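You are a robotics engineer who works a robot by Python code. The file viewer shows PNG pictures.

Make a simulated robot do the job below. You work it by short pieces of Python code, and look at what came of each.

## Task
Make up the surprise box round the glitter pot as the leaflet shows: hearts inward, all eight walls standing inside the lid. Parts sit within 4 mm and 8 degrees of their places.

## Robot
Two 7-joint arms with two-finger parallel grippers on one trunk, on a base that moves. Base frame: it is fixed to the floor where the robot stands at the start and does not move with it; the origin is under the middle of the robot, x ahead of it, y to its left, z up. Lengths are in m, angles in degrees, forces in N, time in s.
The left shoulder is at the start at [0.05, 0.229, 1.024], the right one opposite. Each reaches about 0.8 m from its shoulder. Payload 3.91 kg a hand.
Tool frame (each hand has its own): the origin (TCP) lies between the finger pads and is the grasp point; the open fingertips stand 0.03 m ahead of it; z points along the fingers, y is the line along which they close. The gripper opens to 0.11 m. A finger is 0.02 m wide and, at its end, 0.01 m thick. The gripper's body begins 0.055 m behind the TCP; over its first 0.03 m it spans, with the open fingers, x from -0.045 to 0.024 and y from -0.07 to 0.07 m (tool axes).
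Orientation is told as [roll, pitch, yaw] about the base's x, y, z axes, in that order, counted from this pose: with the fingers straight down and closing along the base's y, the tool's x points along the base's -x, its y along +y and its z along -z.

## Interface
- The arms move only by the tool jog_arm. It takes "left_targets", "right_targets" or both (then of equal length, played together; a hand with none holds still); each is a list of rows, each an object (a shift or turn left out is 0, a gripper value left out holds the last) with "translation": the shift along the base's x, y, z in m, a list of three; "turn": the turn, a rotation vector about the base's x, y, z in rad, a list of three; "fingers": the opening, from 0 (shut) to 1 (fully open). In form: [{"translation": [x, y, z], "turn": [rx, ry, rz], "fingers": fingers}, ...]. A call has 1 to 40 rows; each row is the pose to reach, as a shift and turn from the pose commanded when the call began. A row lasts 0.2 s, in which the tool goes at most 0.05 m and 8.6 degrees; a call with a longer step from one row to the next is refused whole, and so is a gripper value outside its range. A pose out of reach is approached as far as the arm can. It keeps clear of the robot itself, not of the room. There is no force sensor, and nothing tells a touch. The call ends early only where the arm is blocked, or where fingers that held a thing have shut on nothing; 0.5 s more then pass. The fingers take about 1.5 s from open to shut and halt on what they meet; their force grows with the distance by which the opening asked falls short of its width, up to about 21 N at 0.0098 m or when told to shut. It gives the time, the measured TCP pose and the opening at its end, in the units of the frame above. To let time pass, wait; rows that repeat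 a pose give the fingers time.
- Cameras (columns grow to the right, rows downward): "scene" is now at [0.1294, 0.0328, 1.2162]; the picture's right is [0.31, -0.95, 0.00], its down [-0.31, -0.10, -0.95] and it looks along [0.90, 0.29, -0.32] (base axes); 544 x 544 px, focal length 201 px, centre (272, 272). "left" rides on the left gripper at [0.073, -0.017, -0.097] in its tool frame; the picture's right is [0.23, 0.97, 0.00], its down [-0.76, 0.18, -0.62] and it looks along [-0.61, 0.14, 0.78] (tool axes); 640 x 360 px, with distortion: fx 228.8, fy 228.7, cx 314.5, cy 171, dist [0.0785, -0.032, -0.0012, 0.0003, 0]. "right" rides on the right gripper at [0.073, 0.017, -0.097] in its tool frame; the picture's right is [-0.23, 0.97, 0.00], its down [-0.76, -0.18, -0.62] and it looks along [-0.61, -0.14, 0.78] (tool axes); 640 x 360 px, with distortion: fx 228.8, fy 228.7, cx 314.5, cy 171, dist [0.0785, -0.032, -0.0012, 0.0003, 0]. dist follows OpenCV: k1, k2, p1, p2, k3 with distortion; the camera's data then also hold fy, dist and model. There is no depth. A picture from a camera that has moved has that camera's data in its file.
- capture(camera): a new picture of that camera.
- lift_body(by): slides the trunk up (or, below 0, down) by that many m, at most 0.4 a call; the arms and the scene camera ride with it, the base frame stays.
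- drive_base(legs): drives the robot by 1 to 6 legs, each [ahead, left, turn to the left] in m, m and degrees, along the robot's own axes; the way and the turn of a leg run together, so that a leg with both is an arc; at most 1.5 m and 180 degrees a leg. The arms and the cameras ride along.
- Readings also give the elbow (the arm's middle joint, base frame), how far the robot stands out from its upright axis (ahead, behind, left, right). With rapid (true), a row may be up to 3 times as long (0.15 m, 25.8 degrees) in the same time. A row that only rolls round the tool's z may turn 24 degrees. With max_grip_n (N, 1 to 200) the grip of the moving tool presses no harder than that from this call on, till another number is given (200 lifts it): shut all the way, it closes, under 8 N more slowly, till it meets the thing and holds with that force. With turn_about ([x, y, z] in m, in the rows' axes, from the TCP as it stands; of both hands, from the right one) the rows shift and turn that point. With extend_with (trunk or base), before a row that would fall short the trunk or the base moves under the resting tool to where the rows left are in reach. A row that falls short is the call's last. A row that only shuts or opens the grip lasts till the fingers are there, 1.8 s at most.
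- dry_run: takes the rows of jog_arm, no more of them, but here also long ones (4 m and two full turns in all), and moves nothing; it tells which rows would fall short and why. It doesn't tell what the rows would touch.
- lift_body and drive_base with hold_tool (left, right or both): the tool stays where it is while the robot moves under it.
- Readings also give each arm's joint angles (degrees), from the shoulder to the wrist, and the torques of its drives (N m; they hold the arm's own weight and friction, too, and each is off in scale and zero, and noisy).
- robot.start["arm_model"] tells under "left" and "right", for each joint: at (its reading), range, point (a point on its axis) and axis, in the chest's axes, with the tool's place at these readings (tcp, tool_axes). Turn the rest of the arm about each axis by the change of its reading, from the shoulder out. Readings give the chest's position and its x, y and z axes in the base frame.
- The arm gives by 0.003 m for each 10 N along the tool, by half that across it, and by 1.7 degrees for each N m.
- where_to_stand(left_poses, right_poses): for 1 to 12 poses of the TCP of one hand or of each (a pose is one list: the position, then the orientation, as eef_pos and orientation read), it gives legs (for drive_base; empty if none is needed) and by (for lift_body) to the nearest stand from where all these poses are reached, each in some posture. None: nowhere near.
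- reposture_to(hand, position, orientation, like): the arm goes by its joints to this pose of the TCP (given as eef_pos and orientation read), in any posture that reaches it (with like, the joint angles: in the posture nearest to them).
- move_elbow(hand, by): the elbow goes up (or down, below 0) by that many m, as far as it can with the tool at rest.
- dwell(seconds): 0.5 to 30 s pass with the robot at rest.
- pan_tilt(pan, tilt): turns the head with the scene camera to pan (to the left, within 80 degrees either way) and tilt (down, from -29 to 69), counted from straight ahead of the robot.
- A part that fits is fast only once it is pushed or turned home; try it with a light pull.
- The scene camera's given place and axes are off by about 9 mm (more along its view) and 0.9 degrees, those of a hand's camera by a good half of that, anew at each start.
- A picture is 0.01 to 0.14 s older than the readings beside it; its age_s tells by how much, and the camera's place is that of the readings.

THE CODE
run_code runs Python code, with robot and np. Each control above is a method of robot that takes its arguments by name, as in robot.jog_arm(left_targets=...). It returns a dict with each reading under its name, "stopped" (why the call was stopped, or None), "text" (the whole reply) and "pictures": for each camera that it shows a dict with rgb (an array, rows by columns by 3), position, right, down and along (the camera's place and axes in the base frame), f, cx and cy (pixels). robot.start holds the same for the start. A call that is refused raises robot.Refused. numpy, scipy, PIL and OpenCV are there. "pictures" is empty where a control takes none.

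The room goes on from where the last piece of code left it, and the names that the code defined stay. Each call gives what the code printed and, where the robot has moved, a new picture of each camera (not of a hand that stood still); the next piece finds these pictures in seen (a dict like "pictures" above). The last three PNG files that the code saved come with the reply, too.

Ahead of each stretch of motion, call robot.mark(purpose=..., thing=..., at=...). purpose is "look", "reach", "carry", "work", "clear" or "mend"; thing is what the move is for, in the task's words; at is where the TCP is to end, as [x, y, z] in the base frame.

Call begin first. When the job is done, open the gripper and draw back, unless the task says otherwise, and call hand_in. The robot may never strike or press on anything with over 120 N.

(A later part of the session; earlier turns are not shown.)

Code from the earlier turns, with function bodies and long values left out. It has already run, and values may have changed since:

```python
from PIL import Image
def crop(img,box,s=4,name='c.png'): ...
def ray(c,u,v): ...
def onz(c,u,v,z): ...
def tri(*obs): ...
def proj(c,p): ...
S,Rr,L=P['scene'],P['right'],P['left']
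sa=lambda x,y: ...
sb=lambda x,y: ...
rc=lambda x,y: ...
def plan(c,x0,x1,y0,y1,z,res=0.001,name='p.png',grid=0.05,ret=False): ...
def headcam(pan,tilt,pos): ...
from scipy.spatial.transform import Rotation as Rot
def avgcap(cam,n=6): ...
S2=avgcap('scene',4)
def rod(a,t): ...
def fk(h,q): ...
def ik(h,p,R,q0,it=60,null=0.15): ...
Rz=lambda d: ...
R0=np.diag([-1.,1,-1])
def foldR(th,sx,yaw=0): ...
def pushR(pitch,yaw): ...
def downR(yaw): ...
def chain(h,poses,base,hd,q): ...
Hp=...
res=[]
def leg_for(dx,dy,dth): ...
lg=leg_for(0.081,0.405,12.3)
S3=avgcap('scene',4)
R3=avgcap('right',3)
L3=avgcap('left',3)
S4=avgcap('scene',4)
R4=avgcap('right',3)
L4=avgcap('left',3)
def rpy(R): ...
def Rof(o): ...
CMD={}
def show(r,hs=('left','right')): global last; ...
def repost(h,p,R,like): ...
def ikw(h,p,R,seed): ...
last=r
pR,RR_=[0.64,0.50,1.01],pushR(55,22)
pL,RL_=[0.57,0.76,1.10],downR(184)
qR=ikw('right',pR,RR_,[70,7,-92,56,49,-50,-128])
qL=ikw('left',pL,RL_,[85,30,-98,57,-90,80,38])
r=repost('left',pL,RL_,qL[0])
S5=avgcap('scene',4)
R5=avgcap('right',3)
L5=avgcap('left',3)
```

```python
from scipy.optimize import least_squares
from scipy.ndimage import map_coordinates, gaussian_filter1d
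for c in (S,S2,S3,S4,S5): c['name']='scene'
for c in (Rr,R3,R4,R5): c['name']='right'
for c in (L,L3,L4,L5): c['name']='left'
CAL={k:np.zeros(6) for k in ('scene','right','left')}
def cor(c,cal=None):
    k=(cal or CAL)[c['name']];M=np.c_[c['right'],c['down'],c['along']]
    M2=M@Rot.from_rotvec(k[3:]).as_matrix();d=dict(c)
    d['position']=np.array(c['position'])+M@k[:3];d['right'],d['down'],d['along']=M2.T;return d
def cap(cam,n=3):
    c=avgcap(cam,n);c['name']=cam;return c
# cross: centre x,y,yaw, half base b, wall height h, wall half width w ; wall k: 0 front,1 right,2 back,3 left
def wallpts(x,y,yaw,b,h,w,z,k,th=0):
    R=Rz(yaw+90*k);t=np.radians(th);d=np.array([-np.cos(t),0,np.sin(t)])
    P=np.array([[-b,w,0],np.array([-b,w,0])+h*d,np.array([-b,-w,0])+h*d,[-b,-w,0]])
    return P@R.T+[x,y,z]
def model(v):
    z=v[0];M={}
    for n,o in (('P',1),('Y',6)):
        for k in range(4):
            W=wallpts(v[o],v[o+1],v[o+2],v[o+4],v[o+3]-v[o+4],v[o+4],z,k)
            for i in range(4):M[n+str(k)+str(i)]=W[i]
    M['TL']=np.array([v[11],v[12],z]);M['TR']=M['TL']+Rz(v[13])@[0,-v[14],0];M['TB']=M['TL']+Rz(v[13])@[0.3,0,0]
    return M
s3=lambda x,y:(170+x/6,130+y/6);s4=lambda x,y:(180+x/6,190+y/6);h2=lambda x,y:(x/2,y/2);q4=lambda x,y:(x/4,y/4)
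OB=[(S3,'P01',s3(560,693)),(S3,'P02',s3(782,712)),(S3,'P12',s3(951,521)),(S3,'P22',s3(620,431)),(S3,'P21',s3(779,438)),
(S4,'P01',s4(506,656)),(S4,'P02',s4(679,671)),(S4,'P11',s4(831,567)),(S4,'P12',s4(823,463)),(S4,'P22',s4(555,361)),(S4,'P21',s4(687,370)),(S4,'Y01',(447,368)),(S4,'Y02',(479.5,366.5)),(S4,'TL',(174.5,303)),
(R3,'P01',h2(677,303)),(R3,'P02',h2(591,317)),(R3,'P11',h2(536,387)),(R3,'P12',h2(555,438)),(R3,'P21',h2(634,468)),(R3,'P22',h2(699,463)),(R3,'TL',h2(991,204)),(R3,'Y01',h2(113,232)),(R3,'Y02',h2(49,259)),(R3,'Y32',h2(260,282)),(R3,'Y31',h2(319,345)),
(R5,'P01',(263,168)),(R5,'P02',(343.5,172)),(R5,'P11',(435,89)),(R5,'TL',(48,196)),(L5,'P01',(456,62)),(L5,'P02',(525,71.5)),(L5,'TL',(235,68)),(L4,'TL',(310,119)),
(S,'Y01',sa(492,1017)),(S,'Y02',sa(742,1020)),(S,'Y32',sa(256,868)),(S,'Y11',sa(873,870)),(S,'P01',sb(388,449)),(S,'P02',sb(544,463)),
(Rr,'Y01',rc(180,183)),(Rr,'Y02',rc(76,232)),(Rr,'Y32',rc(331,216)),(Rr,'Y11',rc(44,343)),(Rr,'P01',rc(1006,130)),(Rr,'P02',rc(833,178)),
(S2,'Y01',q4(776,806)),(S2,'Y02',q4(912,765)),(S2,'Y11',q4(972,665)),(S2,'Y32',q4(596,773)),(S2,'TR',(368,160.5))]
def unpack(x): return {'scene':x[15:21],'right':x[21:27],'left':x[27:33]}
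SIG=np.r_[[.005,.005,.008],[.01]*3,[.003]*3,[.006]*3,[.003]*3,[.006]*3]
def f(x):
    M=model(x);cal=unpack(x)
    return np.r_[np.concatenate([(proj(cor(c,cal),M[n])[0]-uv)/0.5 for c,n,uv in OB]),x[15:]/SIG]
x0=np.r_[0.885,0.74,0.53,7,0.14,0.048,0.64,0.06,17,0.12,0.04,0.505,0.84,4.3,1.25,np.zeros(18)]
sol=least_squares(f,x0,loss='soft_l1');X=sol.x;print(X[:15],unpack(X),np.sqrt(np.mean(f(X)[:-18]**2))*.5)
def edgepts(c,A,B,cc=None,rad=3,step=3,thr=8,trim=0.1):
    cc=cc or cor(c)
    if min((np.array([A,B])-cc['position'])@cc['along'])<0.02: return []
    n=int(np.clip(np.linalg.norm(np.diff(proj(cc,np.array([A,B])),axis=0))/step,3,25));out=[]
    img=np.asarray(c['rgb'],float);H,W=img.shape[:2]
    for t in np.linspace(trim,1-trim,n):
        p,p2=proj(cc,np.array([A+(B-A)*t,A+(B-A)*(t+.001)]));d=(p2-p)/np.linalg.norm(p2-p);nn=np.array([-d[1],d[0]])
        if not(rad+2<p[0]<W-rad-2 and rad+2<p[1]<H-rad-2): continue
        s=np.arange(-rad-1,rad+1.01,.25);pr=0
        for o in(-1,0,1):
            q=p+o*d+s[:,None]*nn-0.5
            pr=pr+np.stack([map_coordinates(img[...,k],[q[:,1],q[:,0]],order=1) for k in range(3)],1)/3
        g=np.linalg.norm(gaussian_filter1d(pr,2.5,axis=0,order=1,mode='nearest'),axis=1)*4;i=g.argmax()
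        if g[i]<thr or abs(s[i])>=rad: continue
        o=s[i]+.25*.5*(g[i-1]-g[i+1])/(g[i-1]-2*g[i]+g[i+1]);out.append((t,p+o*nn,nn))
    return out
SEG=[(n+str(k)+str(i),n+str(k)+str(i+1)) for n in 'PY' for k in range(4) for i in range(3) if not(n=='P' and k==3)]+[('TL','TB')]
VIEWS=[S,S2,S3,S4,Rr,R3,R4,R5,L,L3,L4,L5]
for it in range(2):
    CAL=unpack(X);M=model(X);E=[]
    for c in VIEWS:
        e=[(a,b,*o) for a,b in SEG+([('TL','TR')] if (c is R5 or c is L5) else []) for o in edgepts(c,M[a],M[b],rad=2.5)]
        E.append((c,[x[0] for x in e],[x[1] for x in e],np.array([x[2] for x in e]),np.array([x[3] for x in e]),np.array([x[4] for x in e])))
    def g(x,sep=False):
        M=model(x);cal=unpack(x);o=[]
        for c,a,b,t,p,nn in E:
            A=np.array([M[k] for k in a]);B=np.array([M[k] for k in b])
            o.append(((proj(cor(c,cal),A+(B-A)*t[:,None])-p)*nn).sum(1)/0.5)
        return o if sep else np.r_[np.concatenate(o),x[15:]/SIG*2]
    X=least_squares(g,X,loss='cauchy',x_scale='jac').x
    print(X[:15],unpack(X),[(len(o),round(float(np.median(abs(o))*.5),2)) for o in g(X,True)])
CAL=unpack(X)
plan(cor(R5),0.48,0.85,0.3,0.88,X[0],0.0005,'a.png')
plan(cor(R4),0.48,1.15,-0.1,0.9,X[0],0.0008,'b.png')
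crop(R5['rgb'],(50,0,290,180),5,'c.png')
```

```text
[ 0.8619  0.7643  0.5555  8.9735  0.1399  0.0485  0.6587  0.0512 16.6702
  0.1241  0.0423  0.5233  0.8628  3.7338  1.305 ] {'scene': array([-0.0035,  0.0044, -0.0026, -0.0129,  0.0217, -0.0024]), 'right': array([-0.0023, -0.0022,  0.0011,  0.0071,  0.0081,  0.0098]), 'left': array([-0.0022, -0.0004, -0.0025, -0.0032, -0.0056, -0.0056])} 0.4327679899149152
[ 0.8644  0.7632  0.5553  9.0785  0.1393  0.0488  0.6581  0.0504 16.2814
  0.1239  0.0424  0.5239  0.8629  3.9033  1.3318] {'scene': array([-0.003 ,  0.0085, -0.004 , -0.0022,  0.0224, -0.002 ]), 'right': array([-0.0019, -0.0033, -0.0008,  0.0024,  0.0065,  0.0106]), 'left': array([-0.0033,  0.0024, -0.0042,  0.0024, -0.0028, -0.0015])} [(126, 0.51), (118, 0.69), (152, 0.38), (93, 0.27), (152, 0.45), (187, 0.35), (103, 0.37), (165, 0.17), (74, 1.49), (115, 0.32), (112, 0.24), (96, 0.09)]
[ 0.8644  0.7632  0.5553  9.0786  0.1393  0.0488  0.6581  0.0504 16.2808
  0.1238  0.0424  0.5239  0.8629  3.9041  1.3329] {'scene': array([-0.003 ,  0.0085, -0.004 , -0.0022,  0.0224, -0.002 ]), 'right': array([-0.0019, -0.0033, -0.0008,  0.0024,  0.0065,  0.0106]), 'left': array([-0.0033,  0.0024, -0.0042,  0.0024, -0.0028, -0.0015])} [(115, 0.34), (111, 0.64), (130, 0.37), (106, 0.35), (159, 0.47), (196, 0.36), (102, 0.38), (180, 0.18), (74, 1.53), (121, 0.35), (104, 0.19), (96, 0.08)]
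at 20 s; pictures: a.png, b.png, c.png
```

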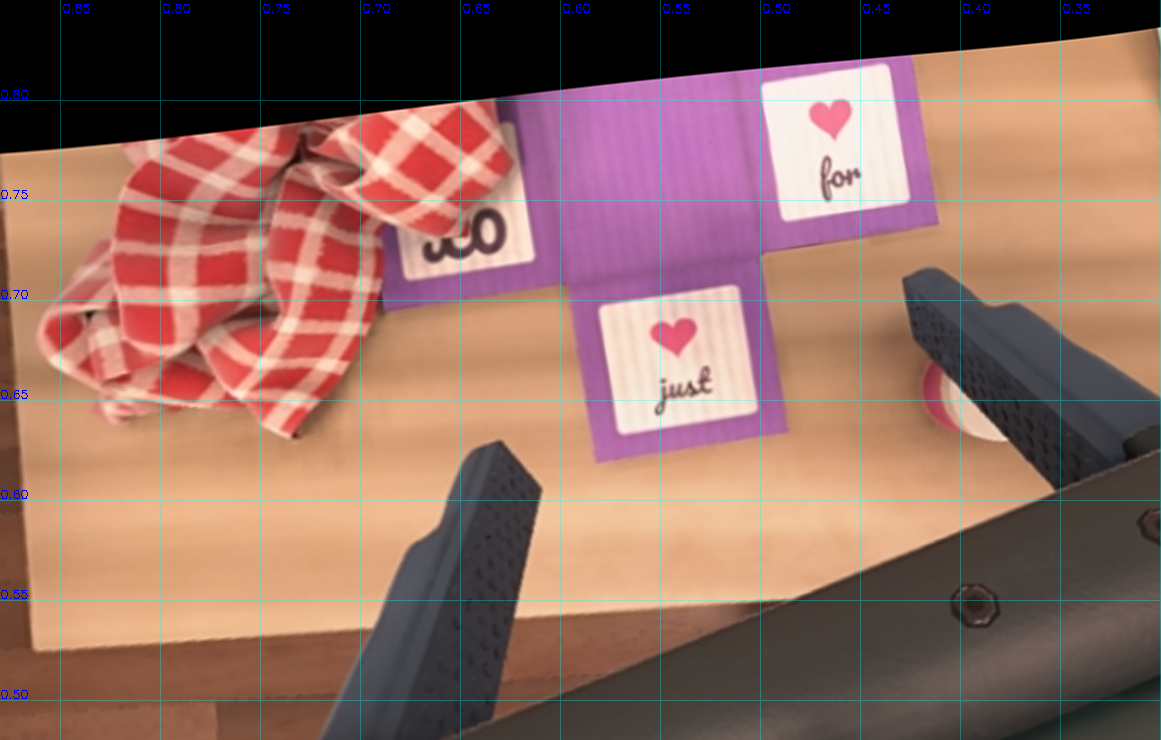

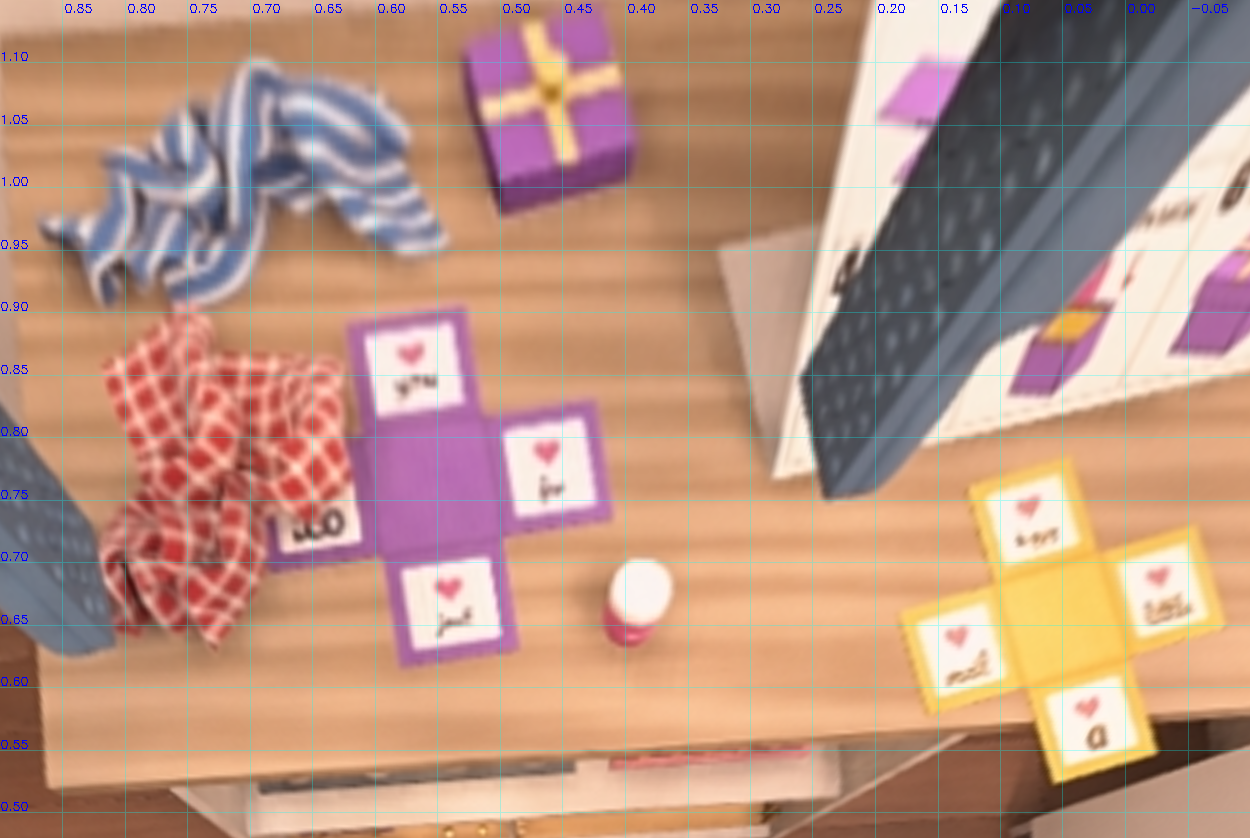

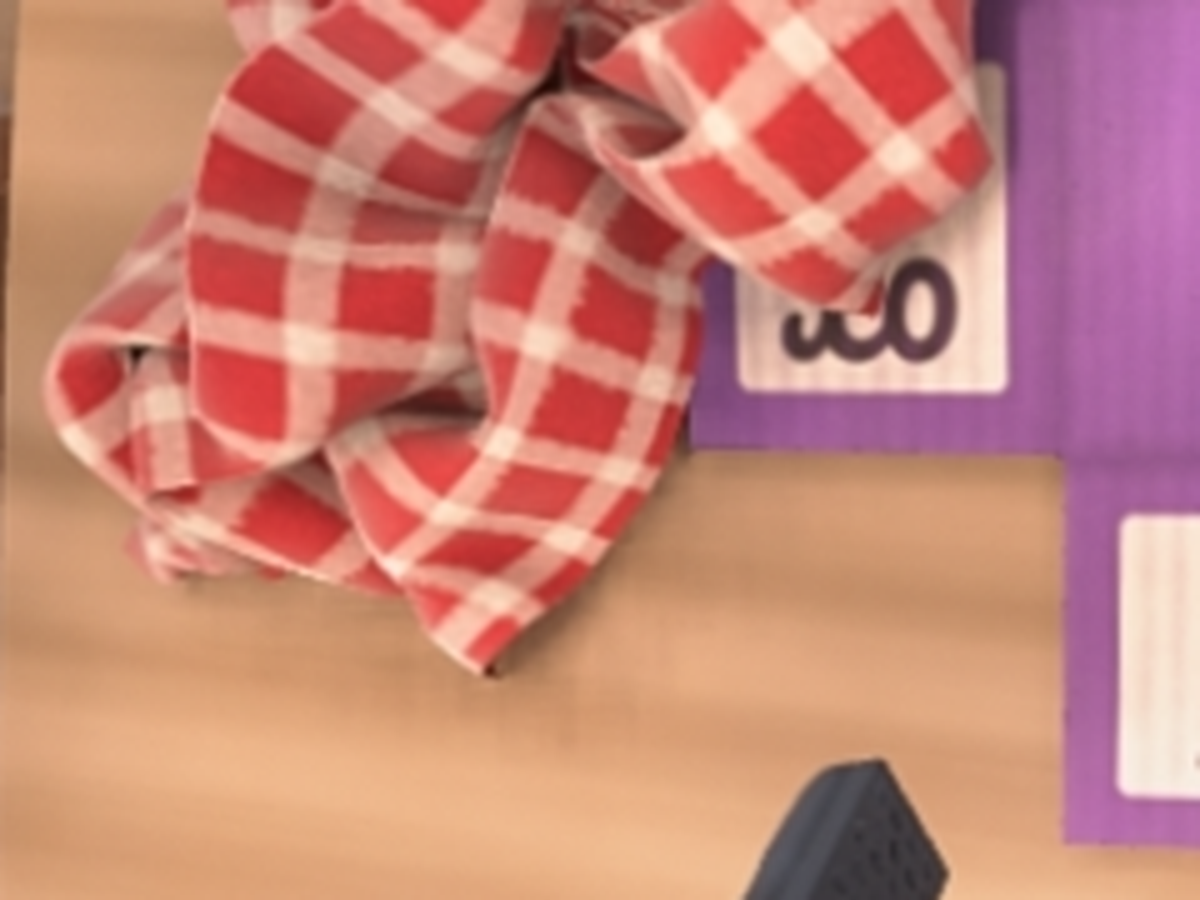

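```python
from scipy.interpolate import PchipInterpolator
GR={'left':1.0,'right':1.0}
def mkrows(h,wps,v=0.03,w=7.0,n=None,ease=True,lin=False):
    # wps: (tcp,R,fingers or None); smooth path through them
    p0,Rc=CMD[h];Ps=[np.r_[0,0,0,0,0,0,GR[h]]]
    for p,R,g in wps: Ps.append(np.r_[np.array(p)-p0,Rot.from_matrix(R@Rc.T).as_rotvec(),Ps[-1][6] if g is None else g])
    Ps=np.array(Ps);d=np.diff(Ps,axis=0)
    c=np.maximum.reduce([np.linalg.norm(d[:,:3],axis=1)/v,np.degrees(np.linalg.norm(d[:,3:6],axis=1))/w,abs(d[:,6])/0.14,np.full(len(d),1e-3)])
    s=np.r_[0,np.cumsum(c)];N=n or int(np.ceil(s[-1]*1.08))+(1 if ease else 0)
    wt=np.ones(N)
    if ease and N>2: wt[0]=wt[-1]=.55
    ss=np.cumsum(wt)/wt.sum()*s[-1]
    Q=np.stack([np.interp(ss,s,Ps[:,k]) for k in range(7)],1) if lin else PchipInterpolator(s,Ps)(ss)
    return [dict(translation=[float(a) for a in q[:3]],turn=[float(a) for a in q[3:6]],fingers=float(np.clip(q[6],0,1))) for q in Q]
def go(left=None,right=None,v=0.03,w=7.0,dry=False,lin=False,**kw):
    W={h:x for h,x in (('left',left),('right',right)) if x}
    n=max(len(mkrows(h,x,v,w)) for h,x in W.items())
    A={h+'_targets':mkrows(h,x,v,w,n,lin=lin) for h,x in W.items()}
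    if dry: print(n,robot.dry_run(**A)['text']);return
    r=robot.jog_arm(**A,**kw)
    for h,x in W.items():
        CMD[h]=(np.array(x[-1][0],float),x[-1][1]);GR[h]=A[h+'_targets'][-1]['fingers']
    show(r,list(W))
    if r['stopped']: print(r['text'][:600]);raise RuntimeError('stopped')
    return r
def grip(h,g,**kw):
    r=robot.jog_arm(**{h+'_targets':[dict(fingers=g)]},**kw);GR[h]=g;show(r,[h]);return r
def tipw(tip,R,g=None): return (np.array(tip,float)-0.03*R[:,2],R,g)
# finger corners in tool frame
for h,c,pts in (('right',R5,[(410,112,1),(409,140,1),(226,152,-1),(239,175,-1)]),('left',L5,[(230,104,-1),(231,133,-1),(408,143,1),(394,166,1)])):
    Rt=Rof(last[h+'_orientation']);pt=np.array(last[h+'_eef_pos'])
    for u,v_,s_ in pts:
        o,d=ray(cor(c),u,v_);o=Rt.T@(o-pt);d=Rt.T@d;print(h,o+d*(s_*0.055-o[1])/d[1],o+d*(0.03-o[2])/d[2])
ZT=0.8644
C0=np.array([0.7632,0.5553,0]);Rd=pushR(55,22)
tip0=C0+Rz(9)@[-0.012,-0.005,0]
robot.mark(purpose='reach',thing='purple cross',at=list(tipw(tip0+[0,0,ZT+0.005],Rd)[0]))
r=go(right=[tipw(tip0+[0,0,ZT+0.02],Rd,0.35)],v=0.025)
R6=cap('right')
r=go(right=[tipw(tip0+[0,0,ZT+0.004],Rd)],v=0.006)
```

```text
right [0.0099 0.055  0.0301] [0.0099 0.055  0.03  ]
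right [-0.0091  0.055   0.0304] [-0.0089  0.0549  0.03  ]
right [ 0.0135 -0.055   0.0233] [ 0.0098 -0.059   0.03  ]
right [-0.0047 -0.055   0.0228] [-0.0097 -0.0592  0.03  ]
left [ 0.0089 -0.055   0.0325] [ 0.0101 -0.0543  0.03  ]
left [-0.0123 -0.055   0.0343] [-0.0096 -0.0538  0.03  ]
left [0.0144 0.055  0.0199] [0.0094 0.0609 0.03  ]
left [-0.0044  0.055   0.0208] [-0.0104  0.0604  0.03  ]
t 21.7 stopped None chest z 1.2429
right [0.7361, 0.5432, 0.9092] [0.0, 34.8, -158.0] w 0.0388 q [71.7, 4.0, -92.8, 49.3, 51.6, -49.4, -129.9] tq [16.13, -0.57, 5.32, 1.81, -0.32, 0.19, 0.21]
   err mm [-0.1  1.2  0.2] deg [-0.07  0.19  0.  ]
t 22.9 stopped None chest z 1.2428
right [0.7369, 0.5425, 0.8919] [-0.1, 34.9, -157.8] w 0.0388 q [70.1, 2.8, -93.0, 46.4, 51.0, -47.3, -130.4] tq [15.77, -0.5, 5.22, 1.59, -0.16, 0.31, 0.12]
   err mm [ 0.7  0.5 -1.1] deg [0.04 0.12 0.26]
at 23 s; pictures: scene, right
```

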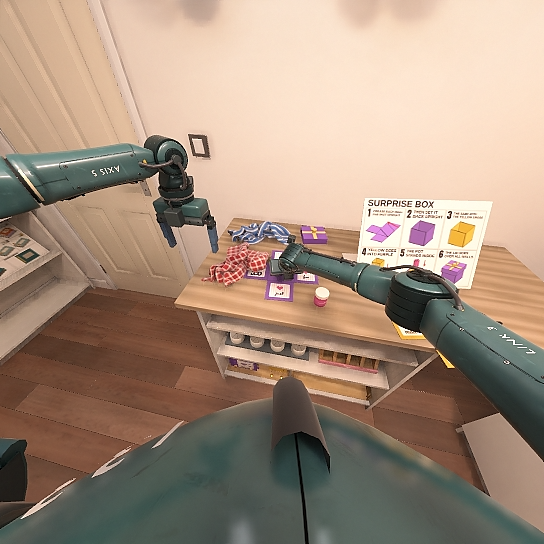

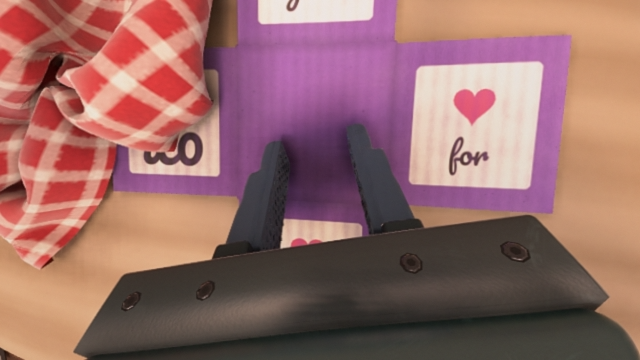

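```python
R7=cap('right')
OB2=[(R7,'P11',(552.5,213)),(R7,'P12',(571,35)),(R7,'P32',(112,190))]
M=model(X)
for c,n,uv in OB2: print(proj(cor(c),M[n]),uv)
VIEWS=[S,S2,S3,S4,Rr,R3,R4,R5,L3,L4,L5,R6,R7]
for it in range(3):
    CAL=unpack(X);M=model(X);E=[]
    for c in VIEWS:
        near=c is R6 or c is R7
        sg=[('P10','P11'),('P11','P12'),('P12','P13'),('P32','P33'),('P20','P21'),('P22','P23')] if near else SEG+([('TL','TR')] if (c is R5 or c is L5) else [])
        e=[(a,b,*o) for a,b in sg for o in edgepts(c,M[a],M[b],rad=7 if near and it==0 else 2.5)]
        E.append((c,[x[0] for x in e],[x[1] for x in e],np.array([x[2] for x in e]),np.array([x[3] for x in e]),np.array([x[4] for x in e])))
    X=least_squares(g,X,loss='soft_l1' if it==0 else 'cauchy',x_scale='jac').x
    print(X[:15],unpack(X),[(len(o),round(float(np.median(abs(o))*.5),2)) for o in g(X,True)])
CAL=unpack(X)
plan(cor(R7),0.66,0.87,0.40,0.74,X[0],0.00025,'a.png',grid=0.02)
crop(R7['rgb'],(200,10,440,250),5,'c.png')
```

```text
[[552.2444 215.1069]] (552.5, 213)
[[571.6217  36.297 ]] (571, 35)
[[117.5232 191.2635]] (112, 190)
[ 0.8648  0.7628  0.5554  9.1627  0.1392  0.0488  0.6585  0.0503 16.4278
  0.1237  0.042   0.5231  0.8626  4.0472  1.3307] {'scene': array([-0.0035,  0.0084, -0.0045, -0.0008,  0.0236, -0.0023]), 'right': array([-0.0018, -0.0033, -0.0011,  0.0015,  0.0061,  0.0099]), 'left': array([-0.0031,  0.0033, -0.0038,  0.0041, -0.003 , -0.0015])} [(115, 0.44), (111, 0.61), (130, 0.55), (106, 0.47), (159, 0.46), (196, 0.45), (102, 0.24), (180, 0.18), (122, 0.28), (104, 0.15), (96, 0.1), (112, 0.65), (107, 0.85)]
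[ 0.8643  0.7628  0.5553  9.1788  0.1393  0.0489  0.6583  0.0503 16.3628
  0.1234  0.0419  0.523   0.8626  4.0495  1.3301] {'scene': array([-0.0023,  0.0078, -0.004 , -0.0028,  0.022 , -0.002 ]), 'right': array([-0.0014, -0.0024, -0.0005,  0.0041,  0.0056,  0.0097]), 'left': array([-0.0032,  0.0033, -0.0035,  0.0046, -0.003 , -0.0012])} [(103, 0.43), (118, 0.58), (137, 0.5), (128, 0.53), (157, 0.38), (197, 0.45), (103, 0.35), (181, 0.18), (122, 0.26), (93, 0.15), (94, 0.08), (113, 1.0), (107, 0.29)]
[ 0.8643  0.7628  0.5552  9.1887  0.1393  0.0489  0.6581  0.0503 16.3463
  0.1234  0.0418  0.5229  0.8626  4.0595  1.3305] {'scene': array([-0.0026,  0.0082, -0.0041, -0.002 ,  0.0227, -0.0021]), 'right': array([-0.0013, -0.0023, -0.0005,  0.0046,  0.0054,  0.0096]), 'left': array([-0.0031,  0.0033, -0.0036,  0.0046, -0.0032, -0.001 ])} [(105, 0.44), (117, 0.59), (139, 0.55), (121, 0.58), (153, 0.36), (194, 0.41), (100, 0.34), (178, 0.18), (122, 0.28), (89, 0.14), (93, 0.08), (89, 0.87), (105, 0.24)]
at 23 s; pictures: a.png, c.png
```

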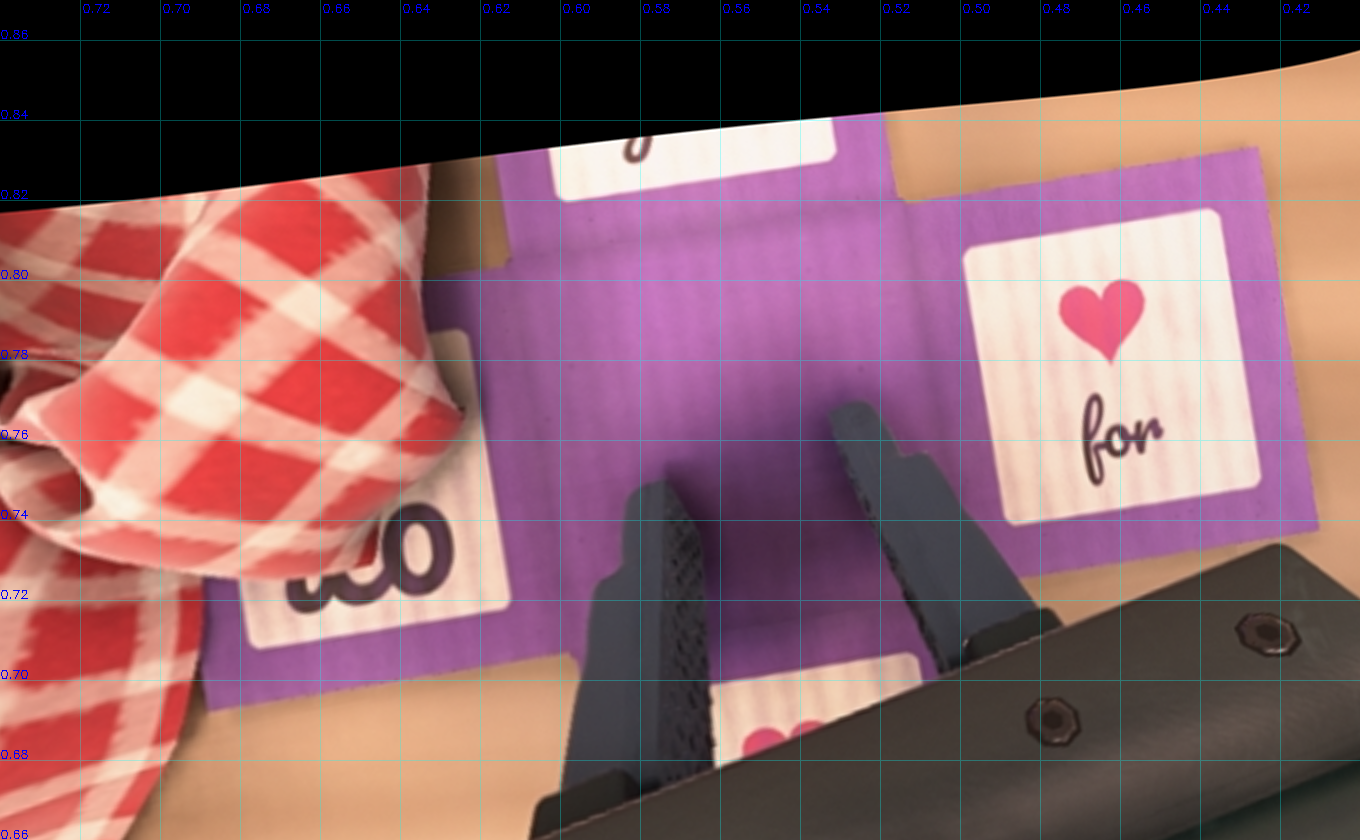

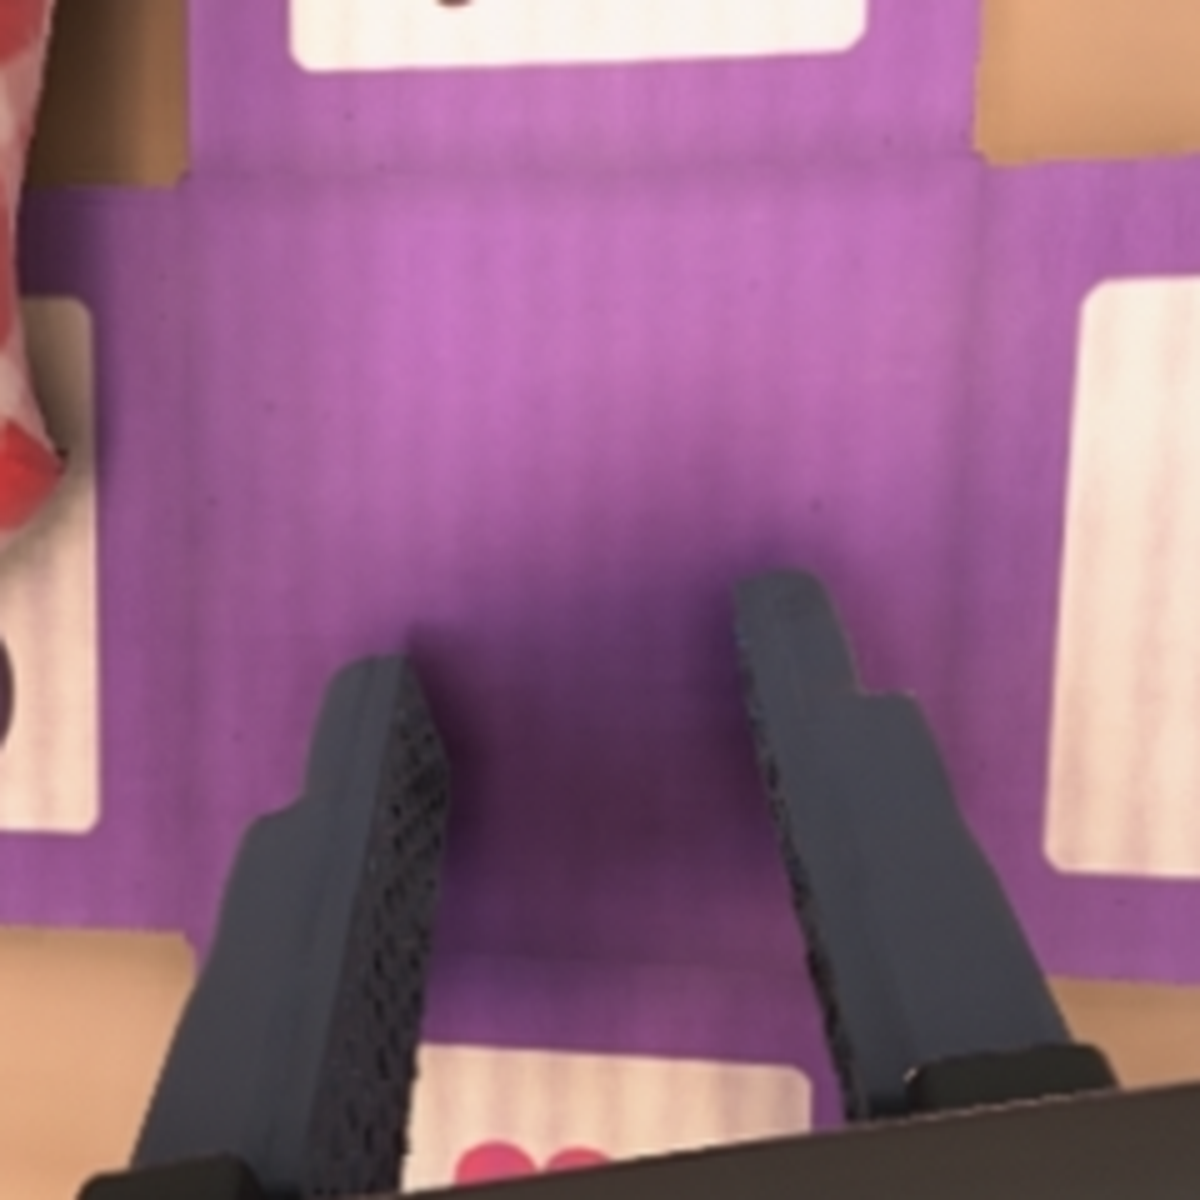

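```python
def tq(h,n=6):
    rs=[robot.capture(camera=h) for _ in range(n)]
    return np.mean([r[h+'_joint torques'] for r in rs],0) if h+'_joint torques' in rs[0] else np.array(last[h+'_joint torques'])
def force(h,t1,t0):
    p,R,ax,pt=fk(h,last[h+'_joint angles']);J=np.cross(ax,p+0.03*R[:,2]-pt);wt=1/np.array([.6,.6,.3,.3,.08,.08,.08])
    F=np.linalg.lstsq(J*wt[:,None],-(np.array(t1)-t0)*wt,rcond=None)[0];return (np.array(last['chest axes']).T@F).round(1)
T0=np.array([16.13,-0.57,5.32,1.81,-0.32,0.19,0.21])
print(force('right',tq('right'),T0))
robot.mark(purpose='work',thing='purple cross',at=list(tipw(tip0+[0,0,ZT+0.0015],Rd)[0]))
r=go(right=[tipw(tip0+[0,0,ZT+0.0015],Rd)],v=0.006)
print(force('right',tq('right'),T0))
```

```text
[-0.8 -1.   1.7]
t 23.6 stopped None chest z 1.2429
right [0.7371, 0.5421, 0.8915] [-0.1, 35.1, -157.9] w 0.0388 q [70.0, 2.9, -93.0, 46.4, 50.9, -47.1, -130.4] tq [14.19, 0.27, 4.76, 1.49, -0.18, 0.1, 0.14]
   err mm [0.9 0.1 1. ] deg [ 0.11 -0.06  0.16]
[-1.4 -0.7  3.8]
at 24 s; pictures: scene
```

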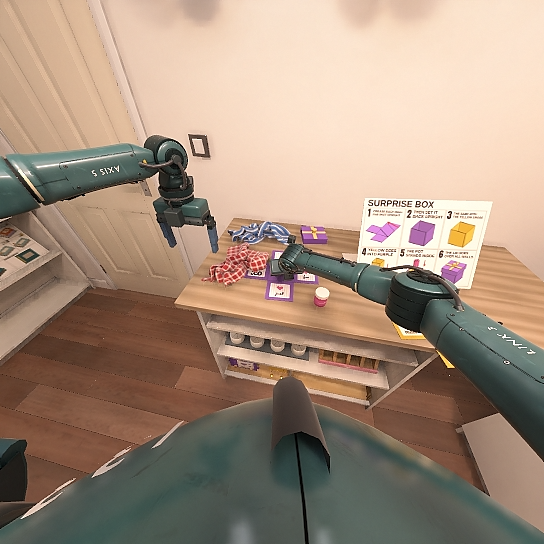

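```python
def dragwp(x,y,yaw,dz=0.0005):
    return tipw(np.array([x,y,ZT+dz])+Rz(yaw)@[-0.012,-0.005,0],Rz(yaw-9.1)@Rd)
wp=[dragwp(0.755,0.554,9.5),dragwp(0.72,0.552,11)]
robot.mark(purpose='carry',thing='purple cross',at=list(dragwp(0.602,0.568,4)[0]))
r=go(right=wp,v=0.012)
print(force('right',tq('right'),T0))
R8=cap('right');plan(cor(R8),0.58,0.83,0.35,0.88,0.863,0.0004,'a.png')
```

```text
t 25.0 stopped None chest z 1.2429
right [0.6942, 0.5386, 0.8921] [-0.1, 35.6, -156.2] w 0.0388 q [69.5, 9.7, -94.7, 63.7, 43.4, -51.7, -119.9] tq [11.29, -0.14, 3.49, 1.57, 0.3, -0.06, 0.07]
   err mm [0.8 0.8 2.6] deg [ 0.32 -0.52 -0.04]
[-0.4 -1.1  7.6]
at 25 s; pictures: scene, right, a.png
```

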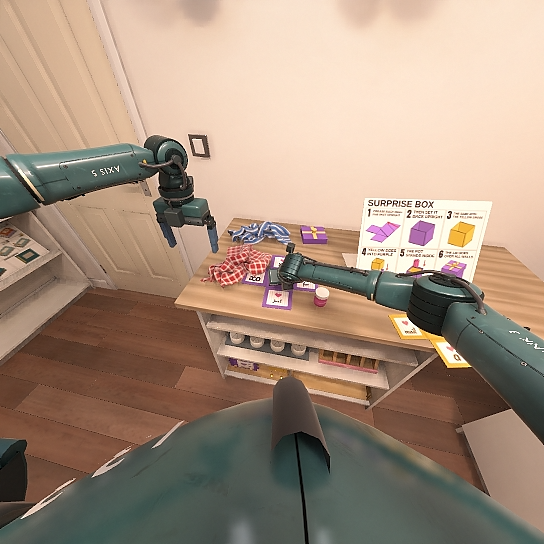

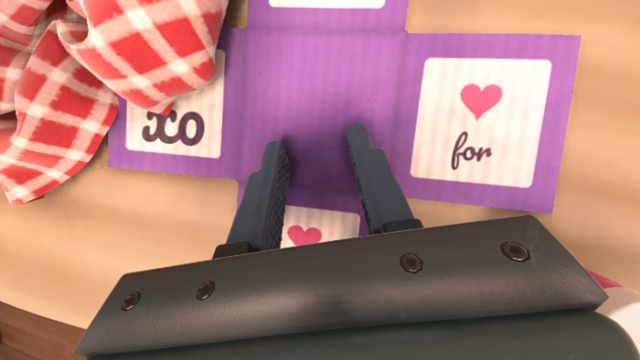

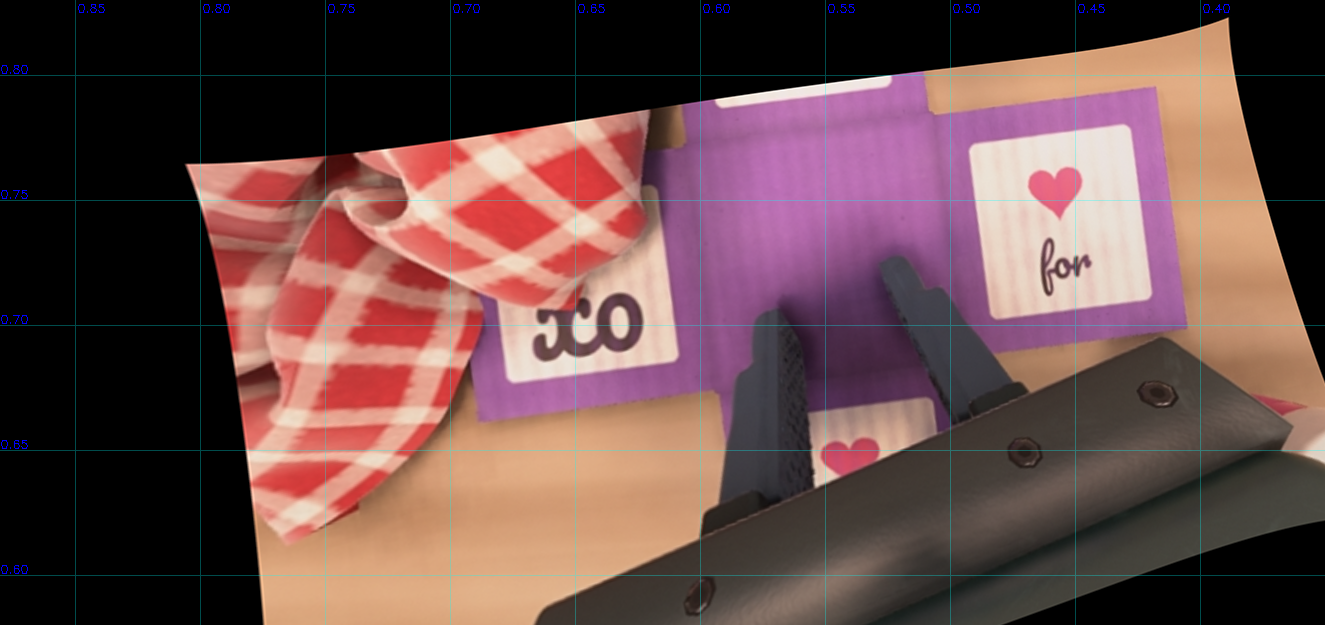

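```python
S8=cap('scene',6)
a=plan(cor(S5),0.58,0.98,0.55,0.92,0.875,0.0006,None,ret=True);b=plan(cor(S8),0.58,0.98,0.55,0.92,0.875,0.0006,None,ret=True)
Image.fromarray(np.hstack([a,b])).save('a.png')
a=plan(cor(R7),0.58,0.85,0.58,0.85,0.863,0.0004,None,ret=True);b=plan(cor(R8),0.58,0.85,0.58,0.85,0.863,0.0004,None,ret=True)
Image.fromarray(np.hstack([a,b])).save('b.png')
L8=cap('left');Image.fromarray(np.vstack([L5['rgb'][:120,220:],L8['rgb'][:120,220:]])).resize((1260,720),Image.LANCZOS).save('c.png')
```

```text
at 25 s; pictures: a.png, b.png, c.png
```

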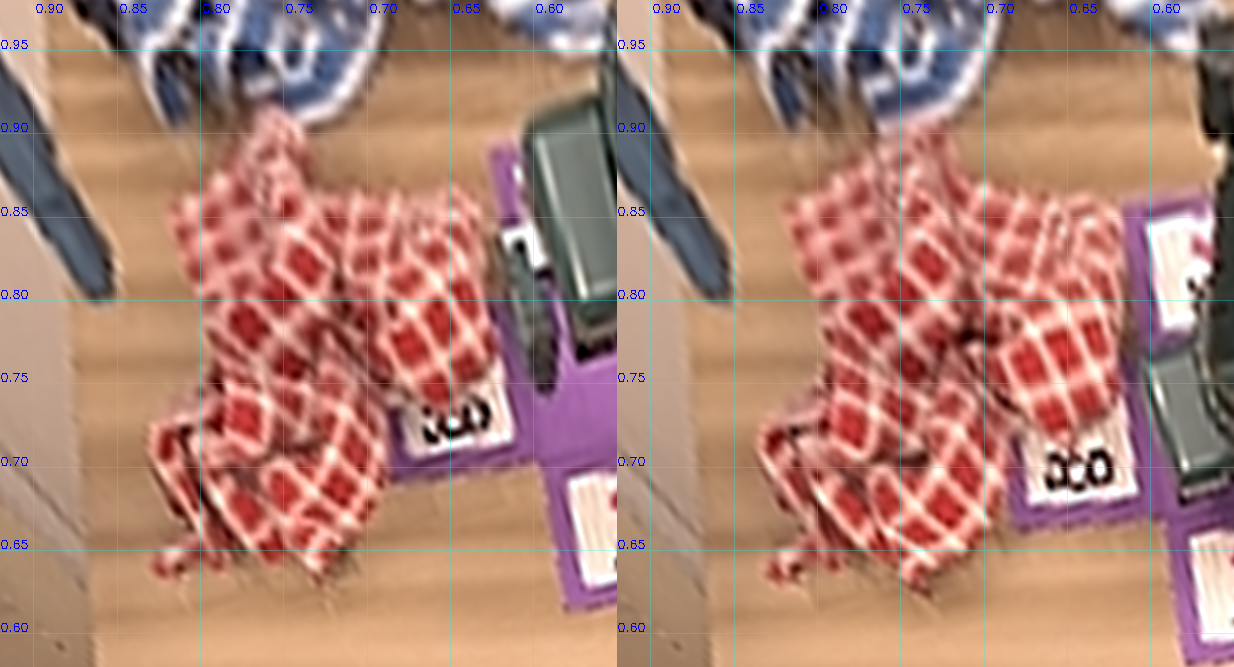

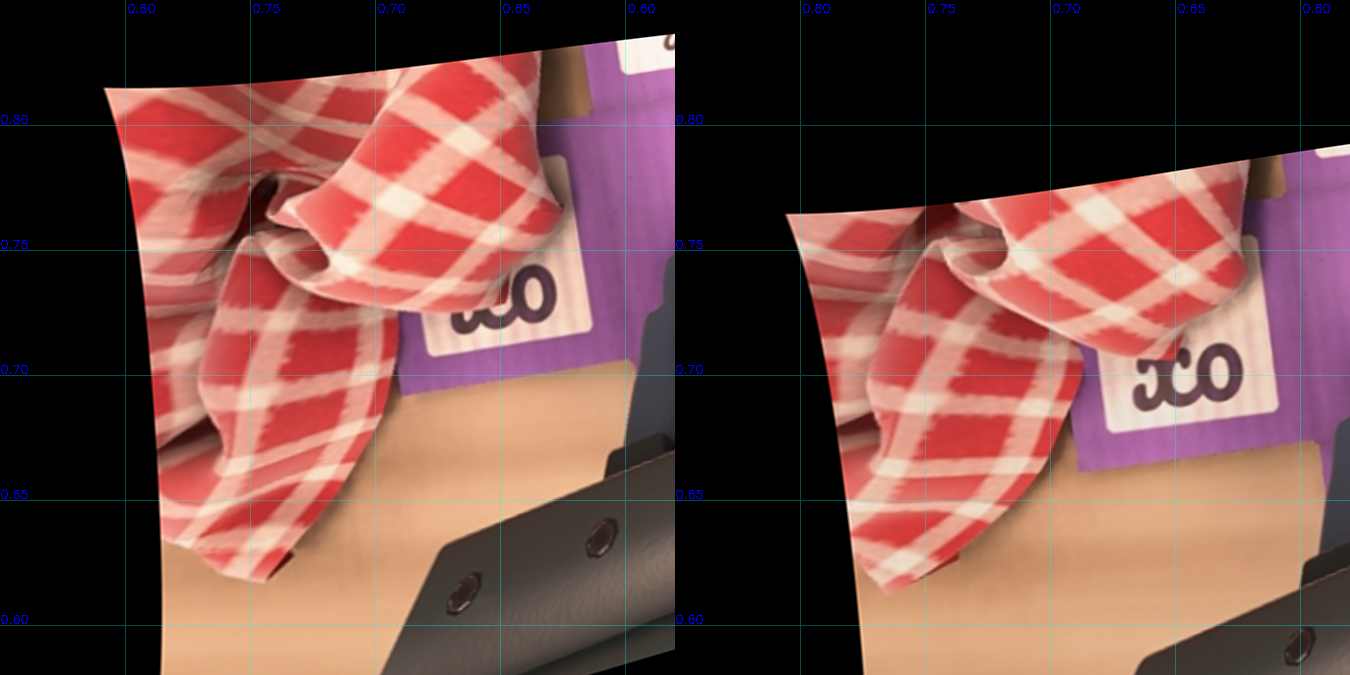

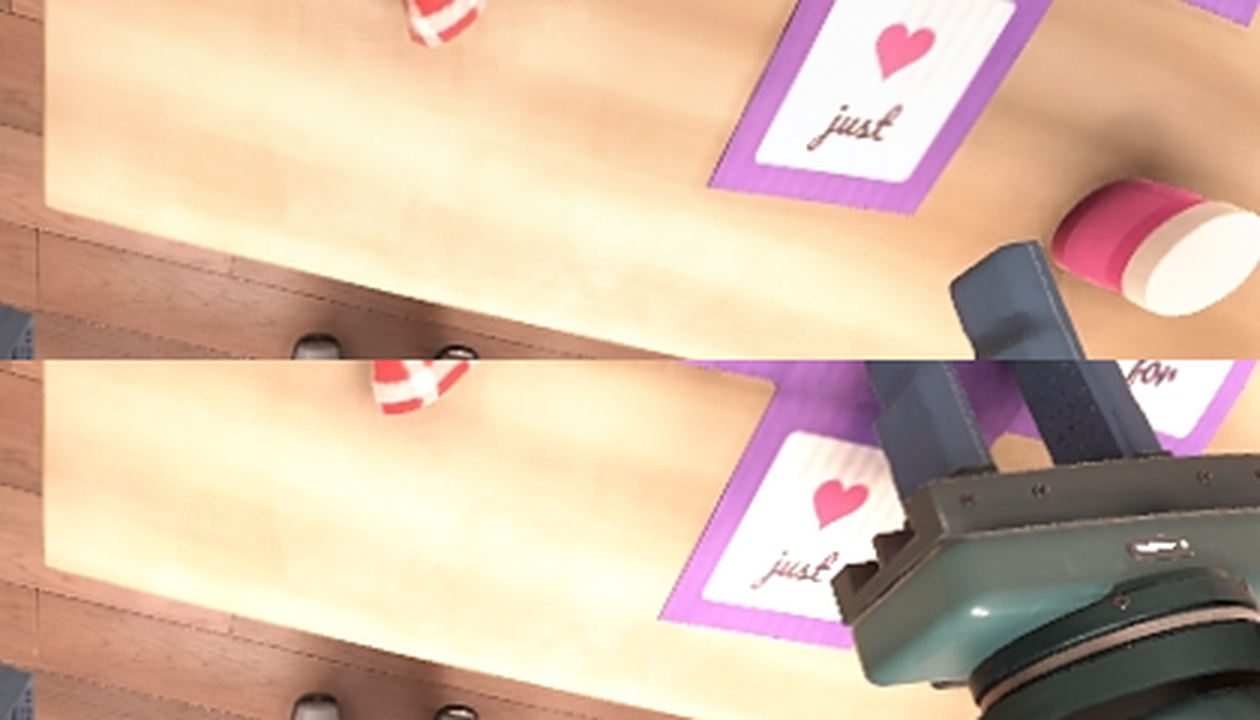

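```python
Rc_=pushR(55,-30);tc=np.array([0.752,0.660,0.862+0.012])
wp=[tipw(tc-0.07*Rc_[:,2]+[0,0,0.04],Rc_,0.85),tipw(tc-0.03*Rc_[:,2]+[0,0,0.01],Rc_),tipw(tc,Rc_)]
go(left=wp+[tipw(tc+[0.015,0.04,0.05],Rc_)],dry=True)
robot.mark(purpose='reach',thing='cloth lying on the purple cross',at=list(wp[-1][0]))
r=go(left=wp,v=0.025)
```

```text
15 every row is in reach
Traceback (most recent call last):
  File "code17", line 6, in <module>
    r=go(left=wp,v=0.025)
  File "code12", line 21, in go
    r=robot.jog_arm(**A,**kw)
Refused: row 2 steps farther than a row can; nothing moved
at 25 s; pictures: scene
```

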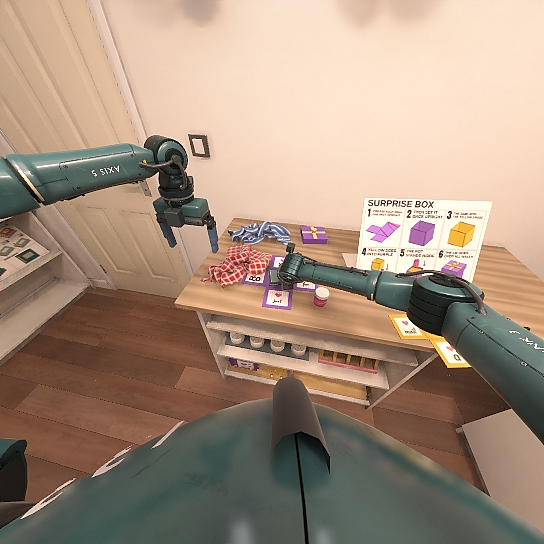

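```python
def mkrows(h,wps,v=0.03,w=7.0,n=None,ease=True,lin=False):
    p0,Rc=CMD[h];Ps=[np.r_[0,0,0,0,0,0,GR[h]]]
    for p,R,g in wps: Ps.append(np.r_[np.array(p)-p0,Rot.from_matrix(R@Rc.T).as_rotvec(),Ps[-1][6] if g is None else g])
    Ps=np.array(Ps)
    def cost(P):
        d=np.diff(P,axis=0)
        return np.r_[0,np.cumsum(np.maximum.reduce([np.linalg.norm(d[:,:3],axis=1)/v,np.degrees(np.linalg.norm(d[:,3:6],axis=1))/w,abs(d[:,6])/0.14,np.full(len(d),1e-6)]))]
    s=cost(Ps);ss=np.linspace(0,s[-1],600)
    D=np.stack([np.interp(ss,s,Ps[:,k]) for k in range(7)],1) if lin else PchipInterpolator(s,Ps)(ss)
    s=cost(D);N=n or int(np.ceil(s[-1]))+(1 if s[-1]>1 else 0)
    wt=np.ones(N)
    if N>2: wt[0]=wt[-1]=.55
    ss=np.cumsum(wt)/wt.sum()*s[-1]
    Q=np.stack([np.interp(ss,s,D[:,k]) for k in range(7)],1)
    return [dict(translation=[float(a) for a in q[:3]],turn=[float(a) for a in q[3:6]],fingers=float(np.clip(q[6],0,1))) for q in Q]
r=go(left=wp,v=0.025)
```

```text
t 28.5 stopped None chest z 1.2445
left [0.7363, 0.6649, 0.8992] [-0.1, 34.7, 149.8] w 0.0941 q [70.6, 13.7, -88.4, 37.4, -84.4, 40.7, -25.7] tq [16.66, 0.69, 3.89, 1.54, 0.12, -0.44, -0.02]
   err mm [-0.8 -3.7  0.6] deg [ 0.22  0.22 -0.14]
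at 29 s; pictures: scene, left
```

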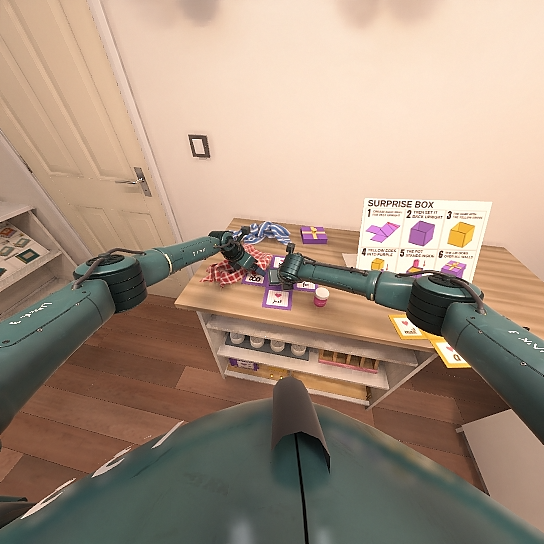

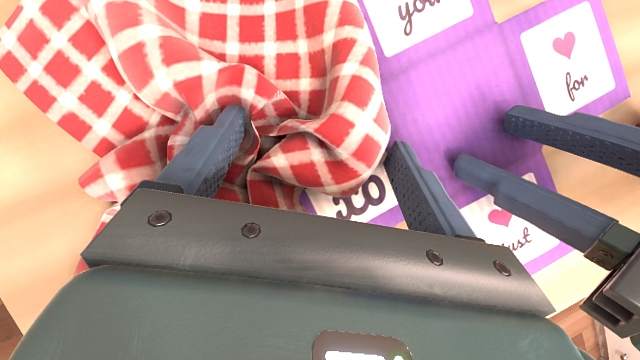

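```python
tc2=tc+[0.008,0.014,0]
robot.mark(purpose='work',thing='cloth lying on the purple cross',at=list(tipw(tc2+[0.012,0.03,0.05],Rc_)[0]))
r=go(left=[tipw(tc2,Rc_,0.1)]);r=grip('left',0)
r=go(left=[tipw(tc2+[0.003,0.01,0.03],Rc_),tipw(tc2+[0.012,0.03,0.05],Rc_)],v=0.02)
show(r,['right']);print(r['chest position'],r['robot x, y, heading'])
R9=cap('right');plan(cor(R9),0.58,0.83,0.35,0.88,0.863,0.0004,'a.png')
```

```text
t 31.6 stopped None chest z 1.2445
left [0.7449, 0.682, 0.8987] [0.1, 35.2, 149.9] w 0.0115 q [70.1, 11.0, -84.9, 28.8, -80.7, 42.5, -34.6] tq [16.31, 0.33, 3.32, 0.84, 0.12, -0.36, -0.13]
   err mm [-0.2 -0.6  0.1] deg [-0.17 -0.13 -0.16]
t 32.2 stopped None chest z 1.2445
left [0.7451, 0.6819, 0.8992] [0.1, 35.3, 149.9] w 0.0077 q [70.2, 11.1, -84.9, 29.0, -80.7, 42.4, -34.6] tq [15.93, 0.74, 2.68, 1.32, 0.06, -0.26, -0.02]
   err mm [ 0.  -0.7  0.6] deg [-0.22 -0.22 -0.16]
t 33.7 stopped None chest z 1.2445
left [0.7573, 0.7133, 0.9482] [0.1, 35.3, 149.9] w 0.0039 q [74.9, 11.9, -82.7, 25.4, -78.6, 48.7, -38.4] tq [17.78, 0.01, 3.48, 1.26, 0.37, -0.32, -0.1]
   err mm [ 0.2  0.7 -0.4] deg [-0.22 -0.22 -0.16]
t 33.7 stopped None chest z 1.2445
right [0.6939, 0.5387, 0.892] [0.0, 35.4, -156.2] w 0.0388 q [69.4, 9.6, -94.7, 63.5, 43.6, -51.7, -120.2] tq [11.57, -0.13, 4.25, 1.98, 0.15, -0.11, 0.22]
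   err mm [0.5 0.9 2.5] deg [ 0.16 -0.37 -0.1 ]
[0.0858, 0.4184, 1.2445] [0.0852, 0.4192, 11.9]
at 34 s; pictures: scene, left, a.png
```

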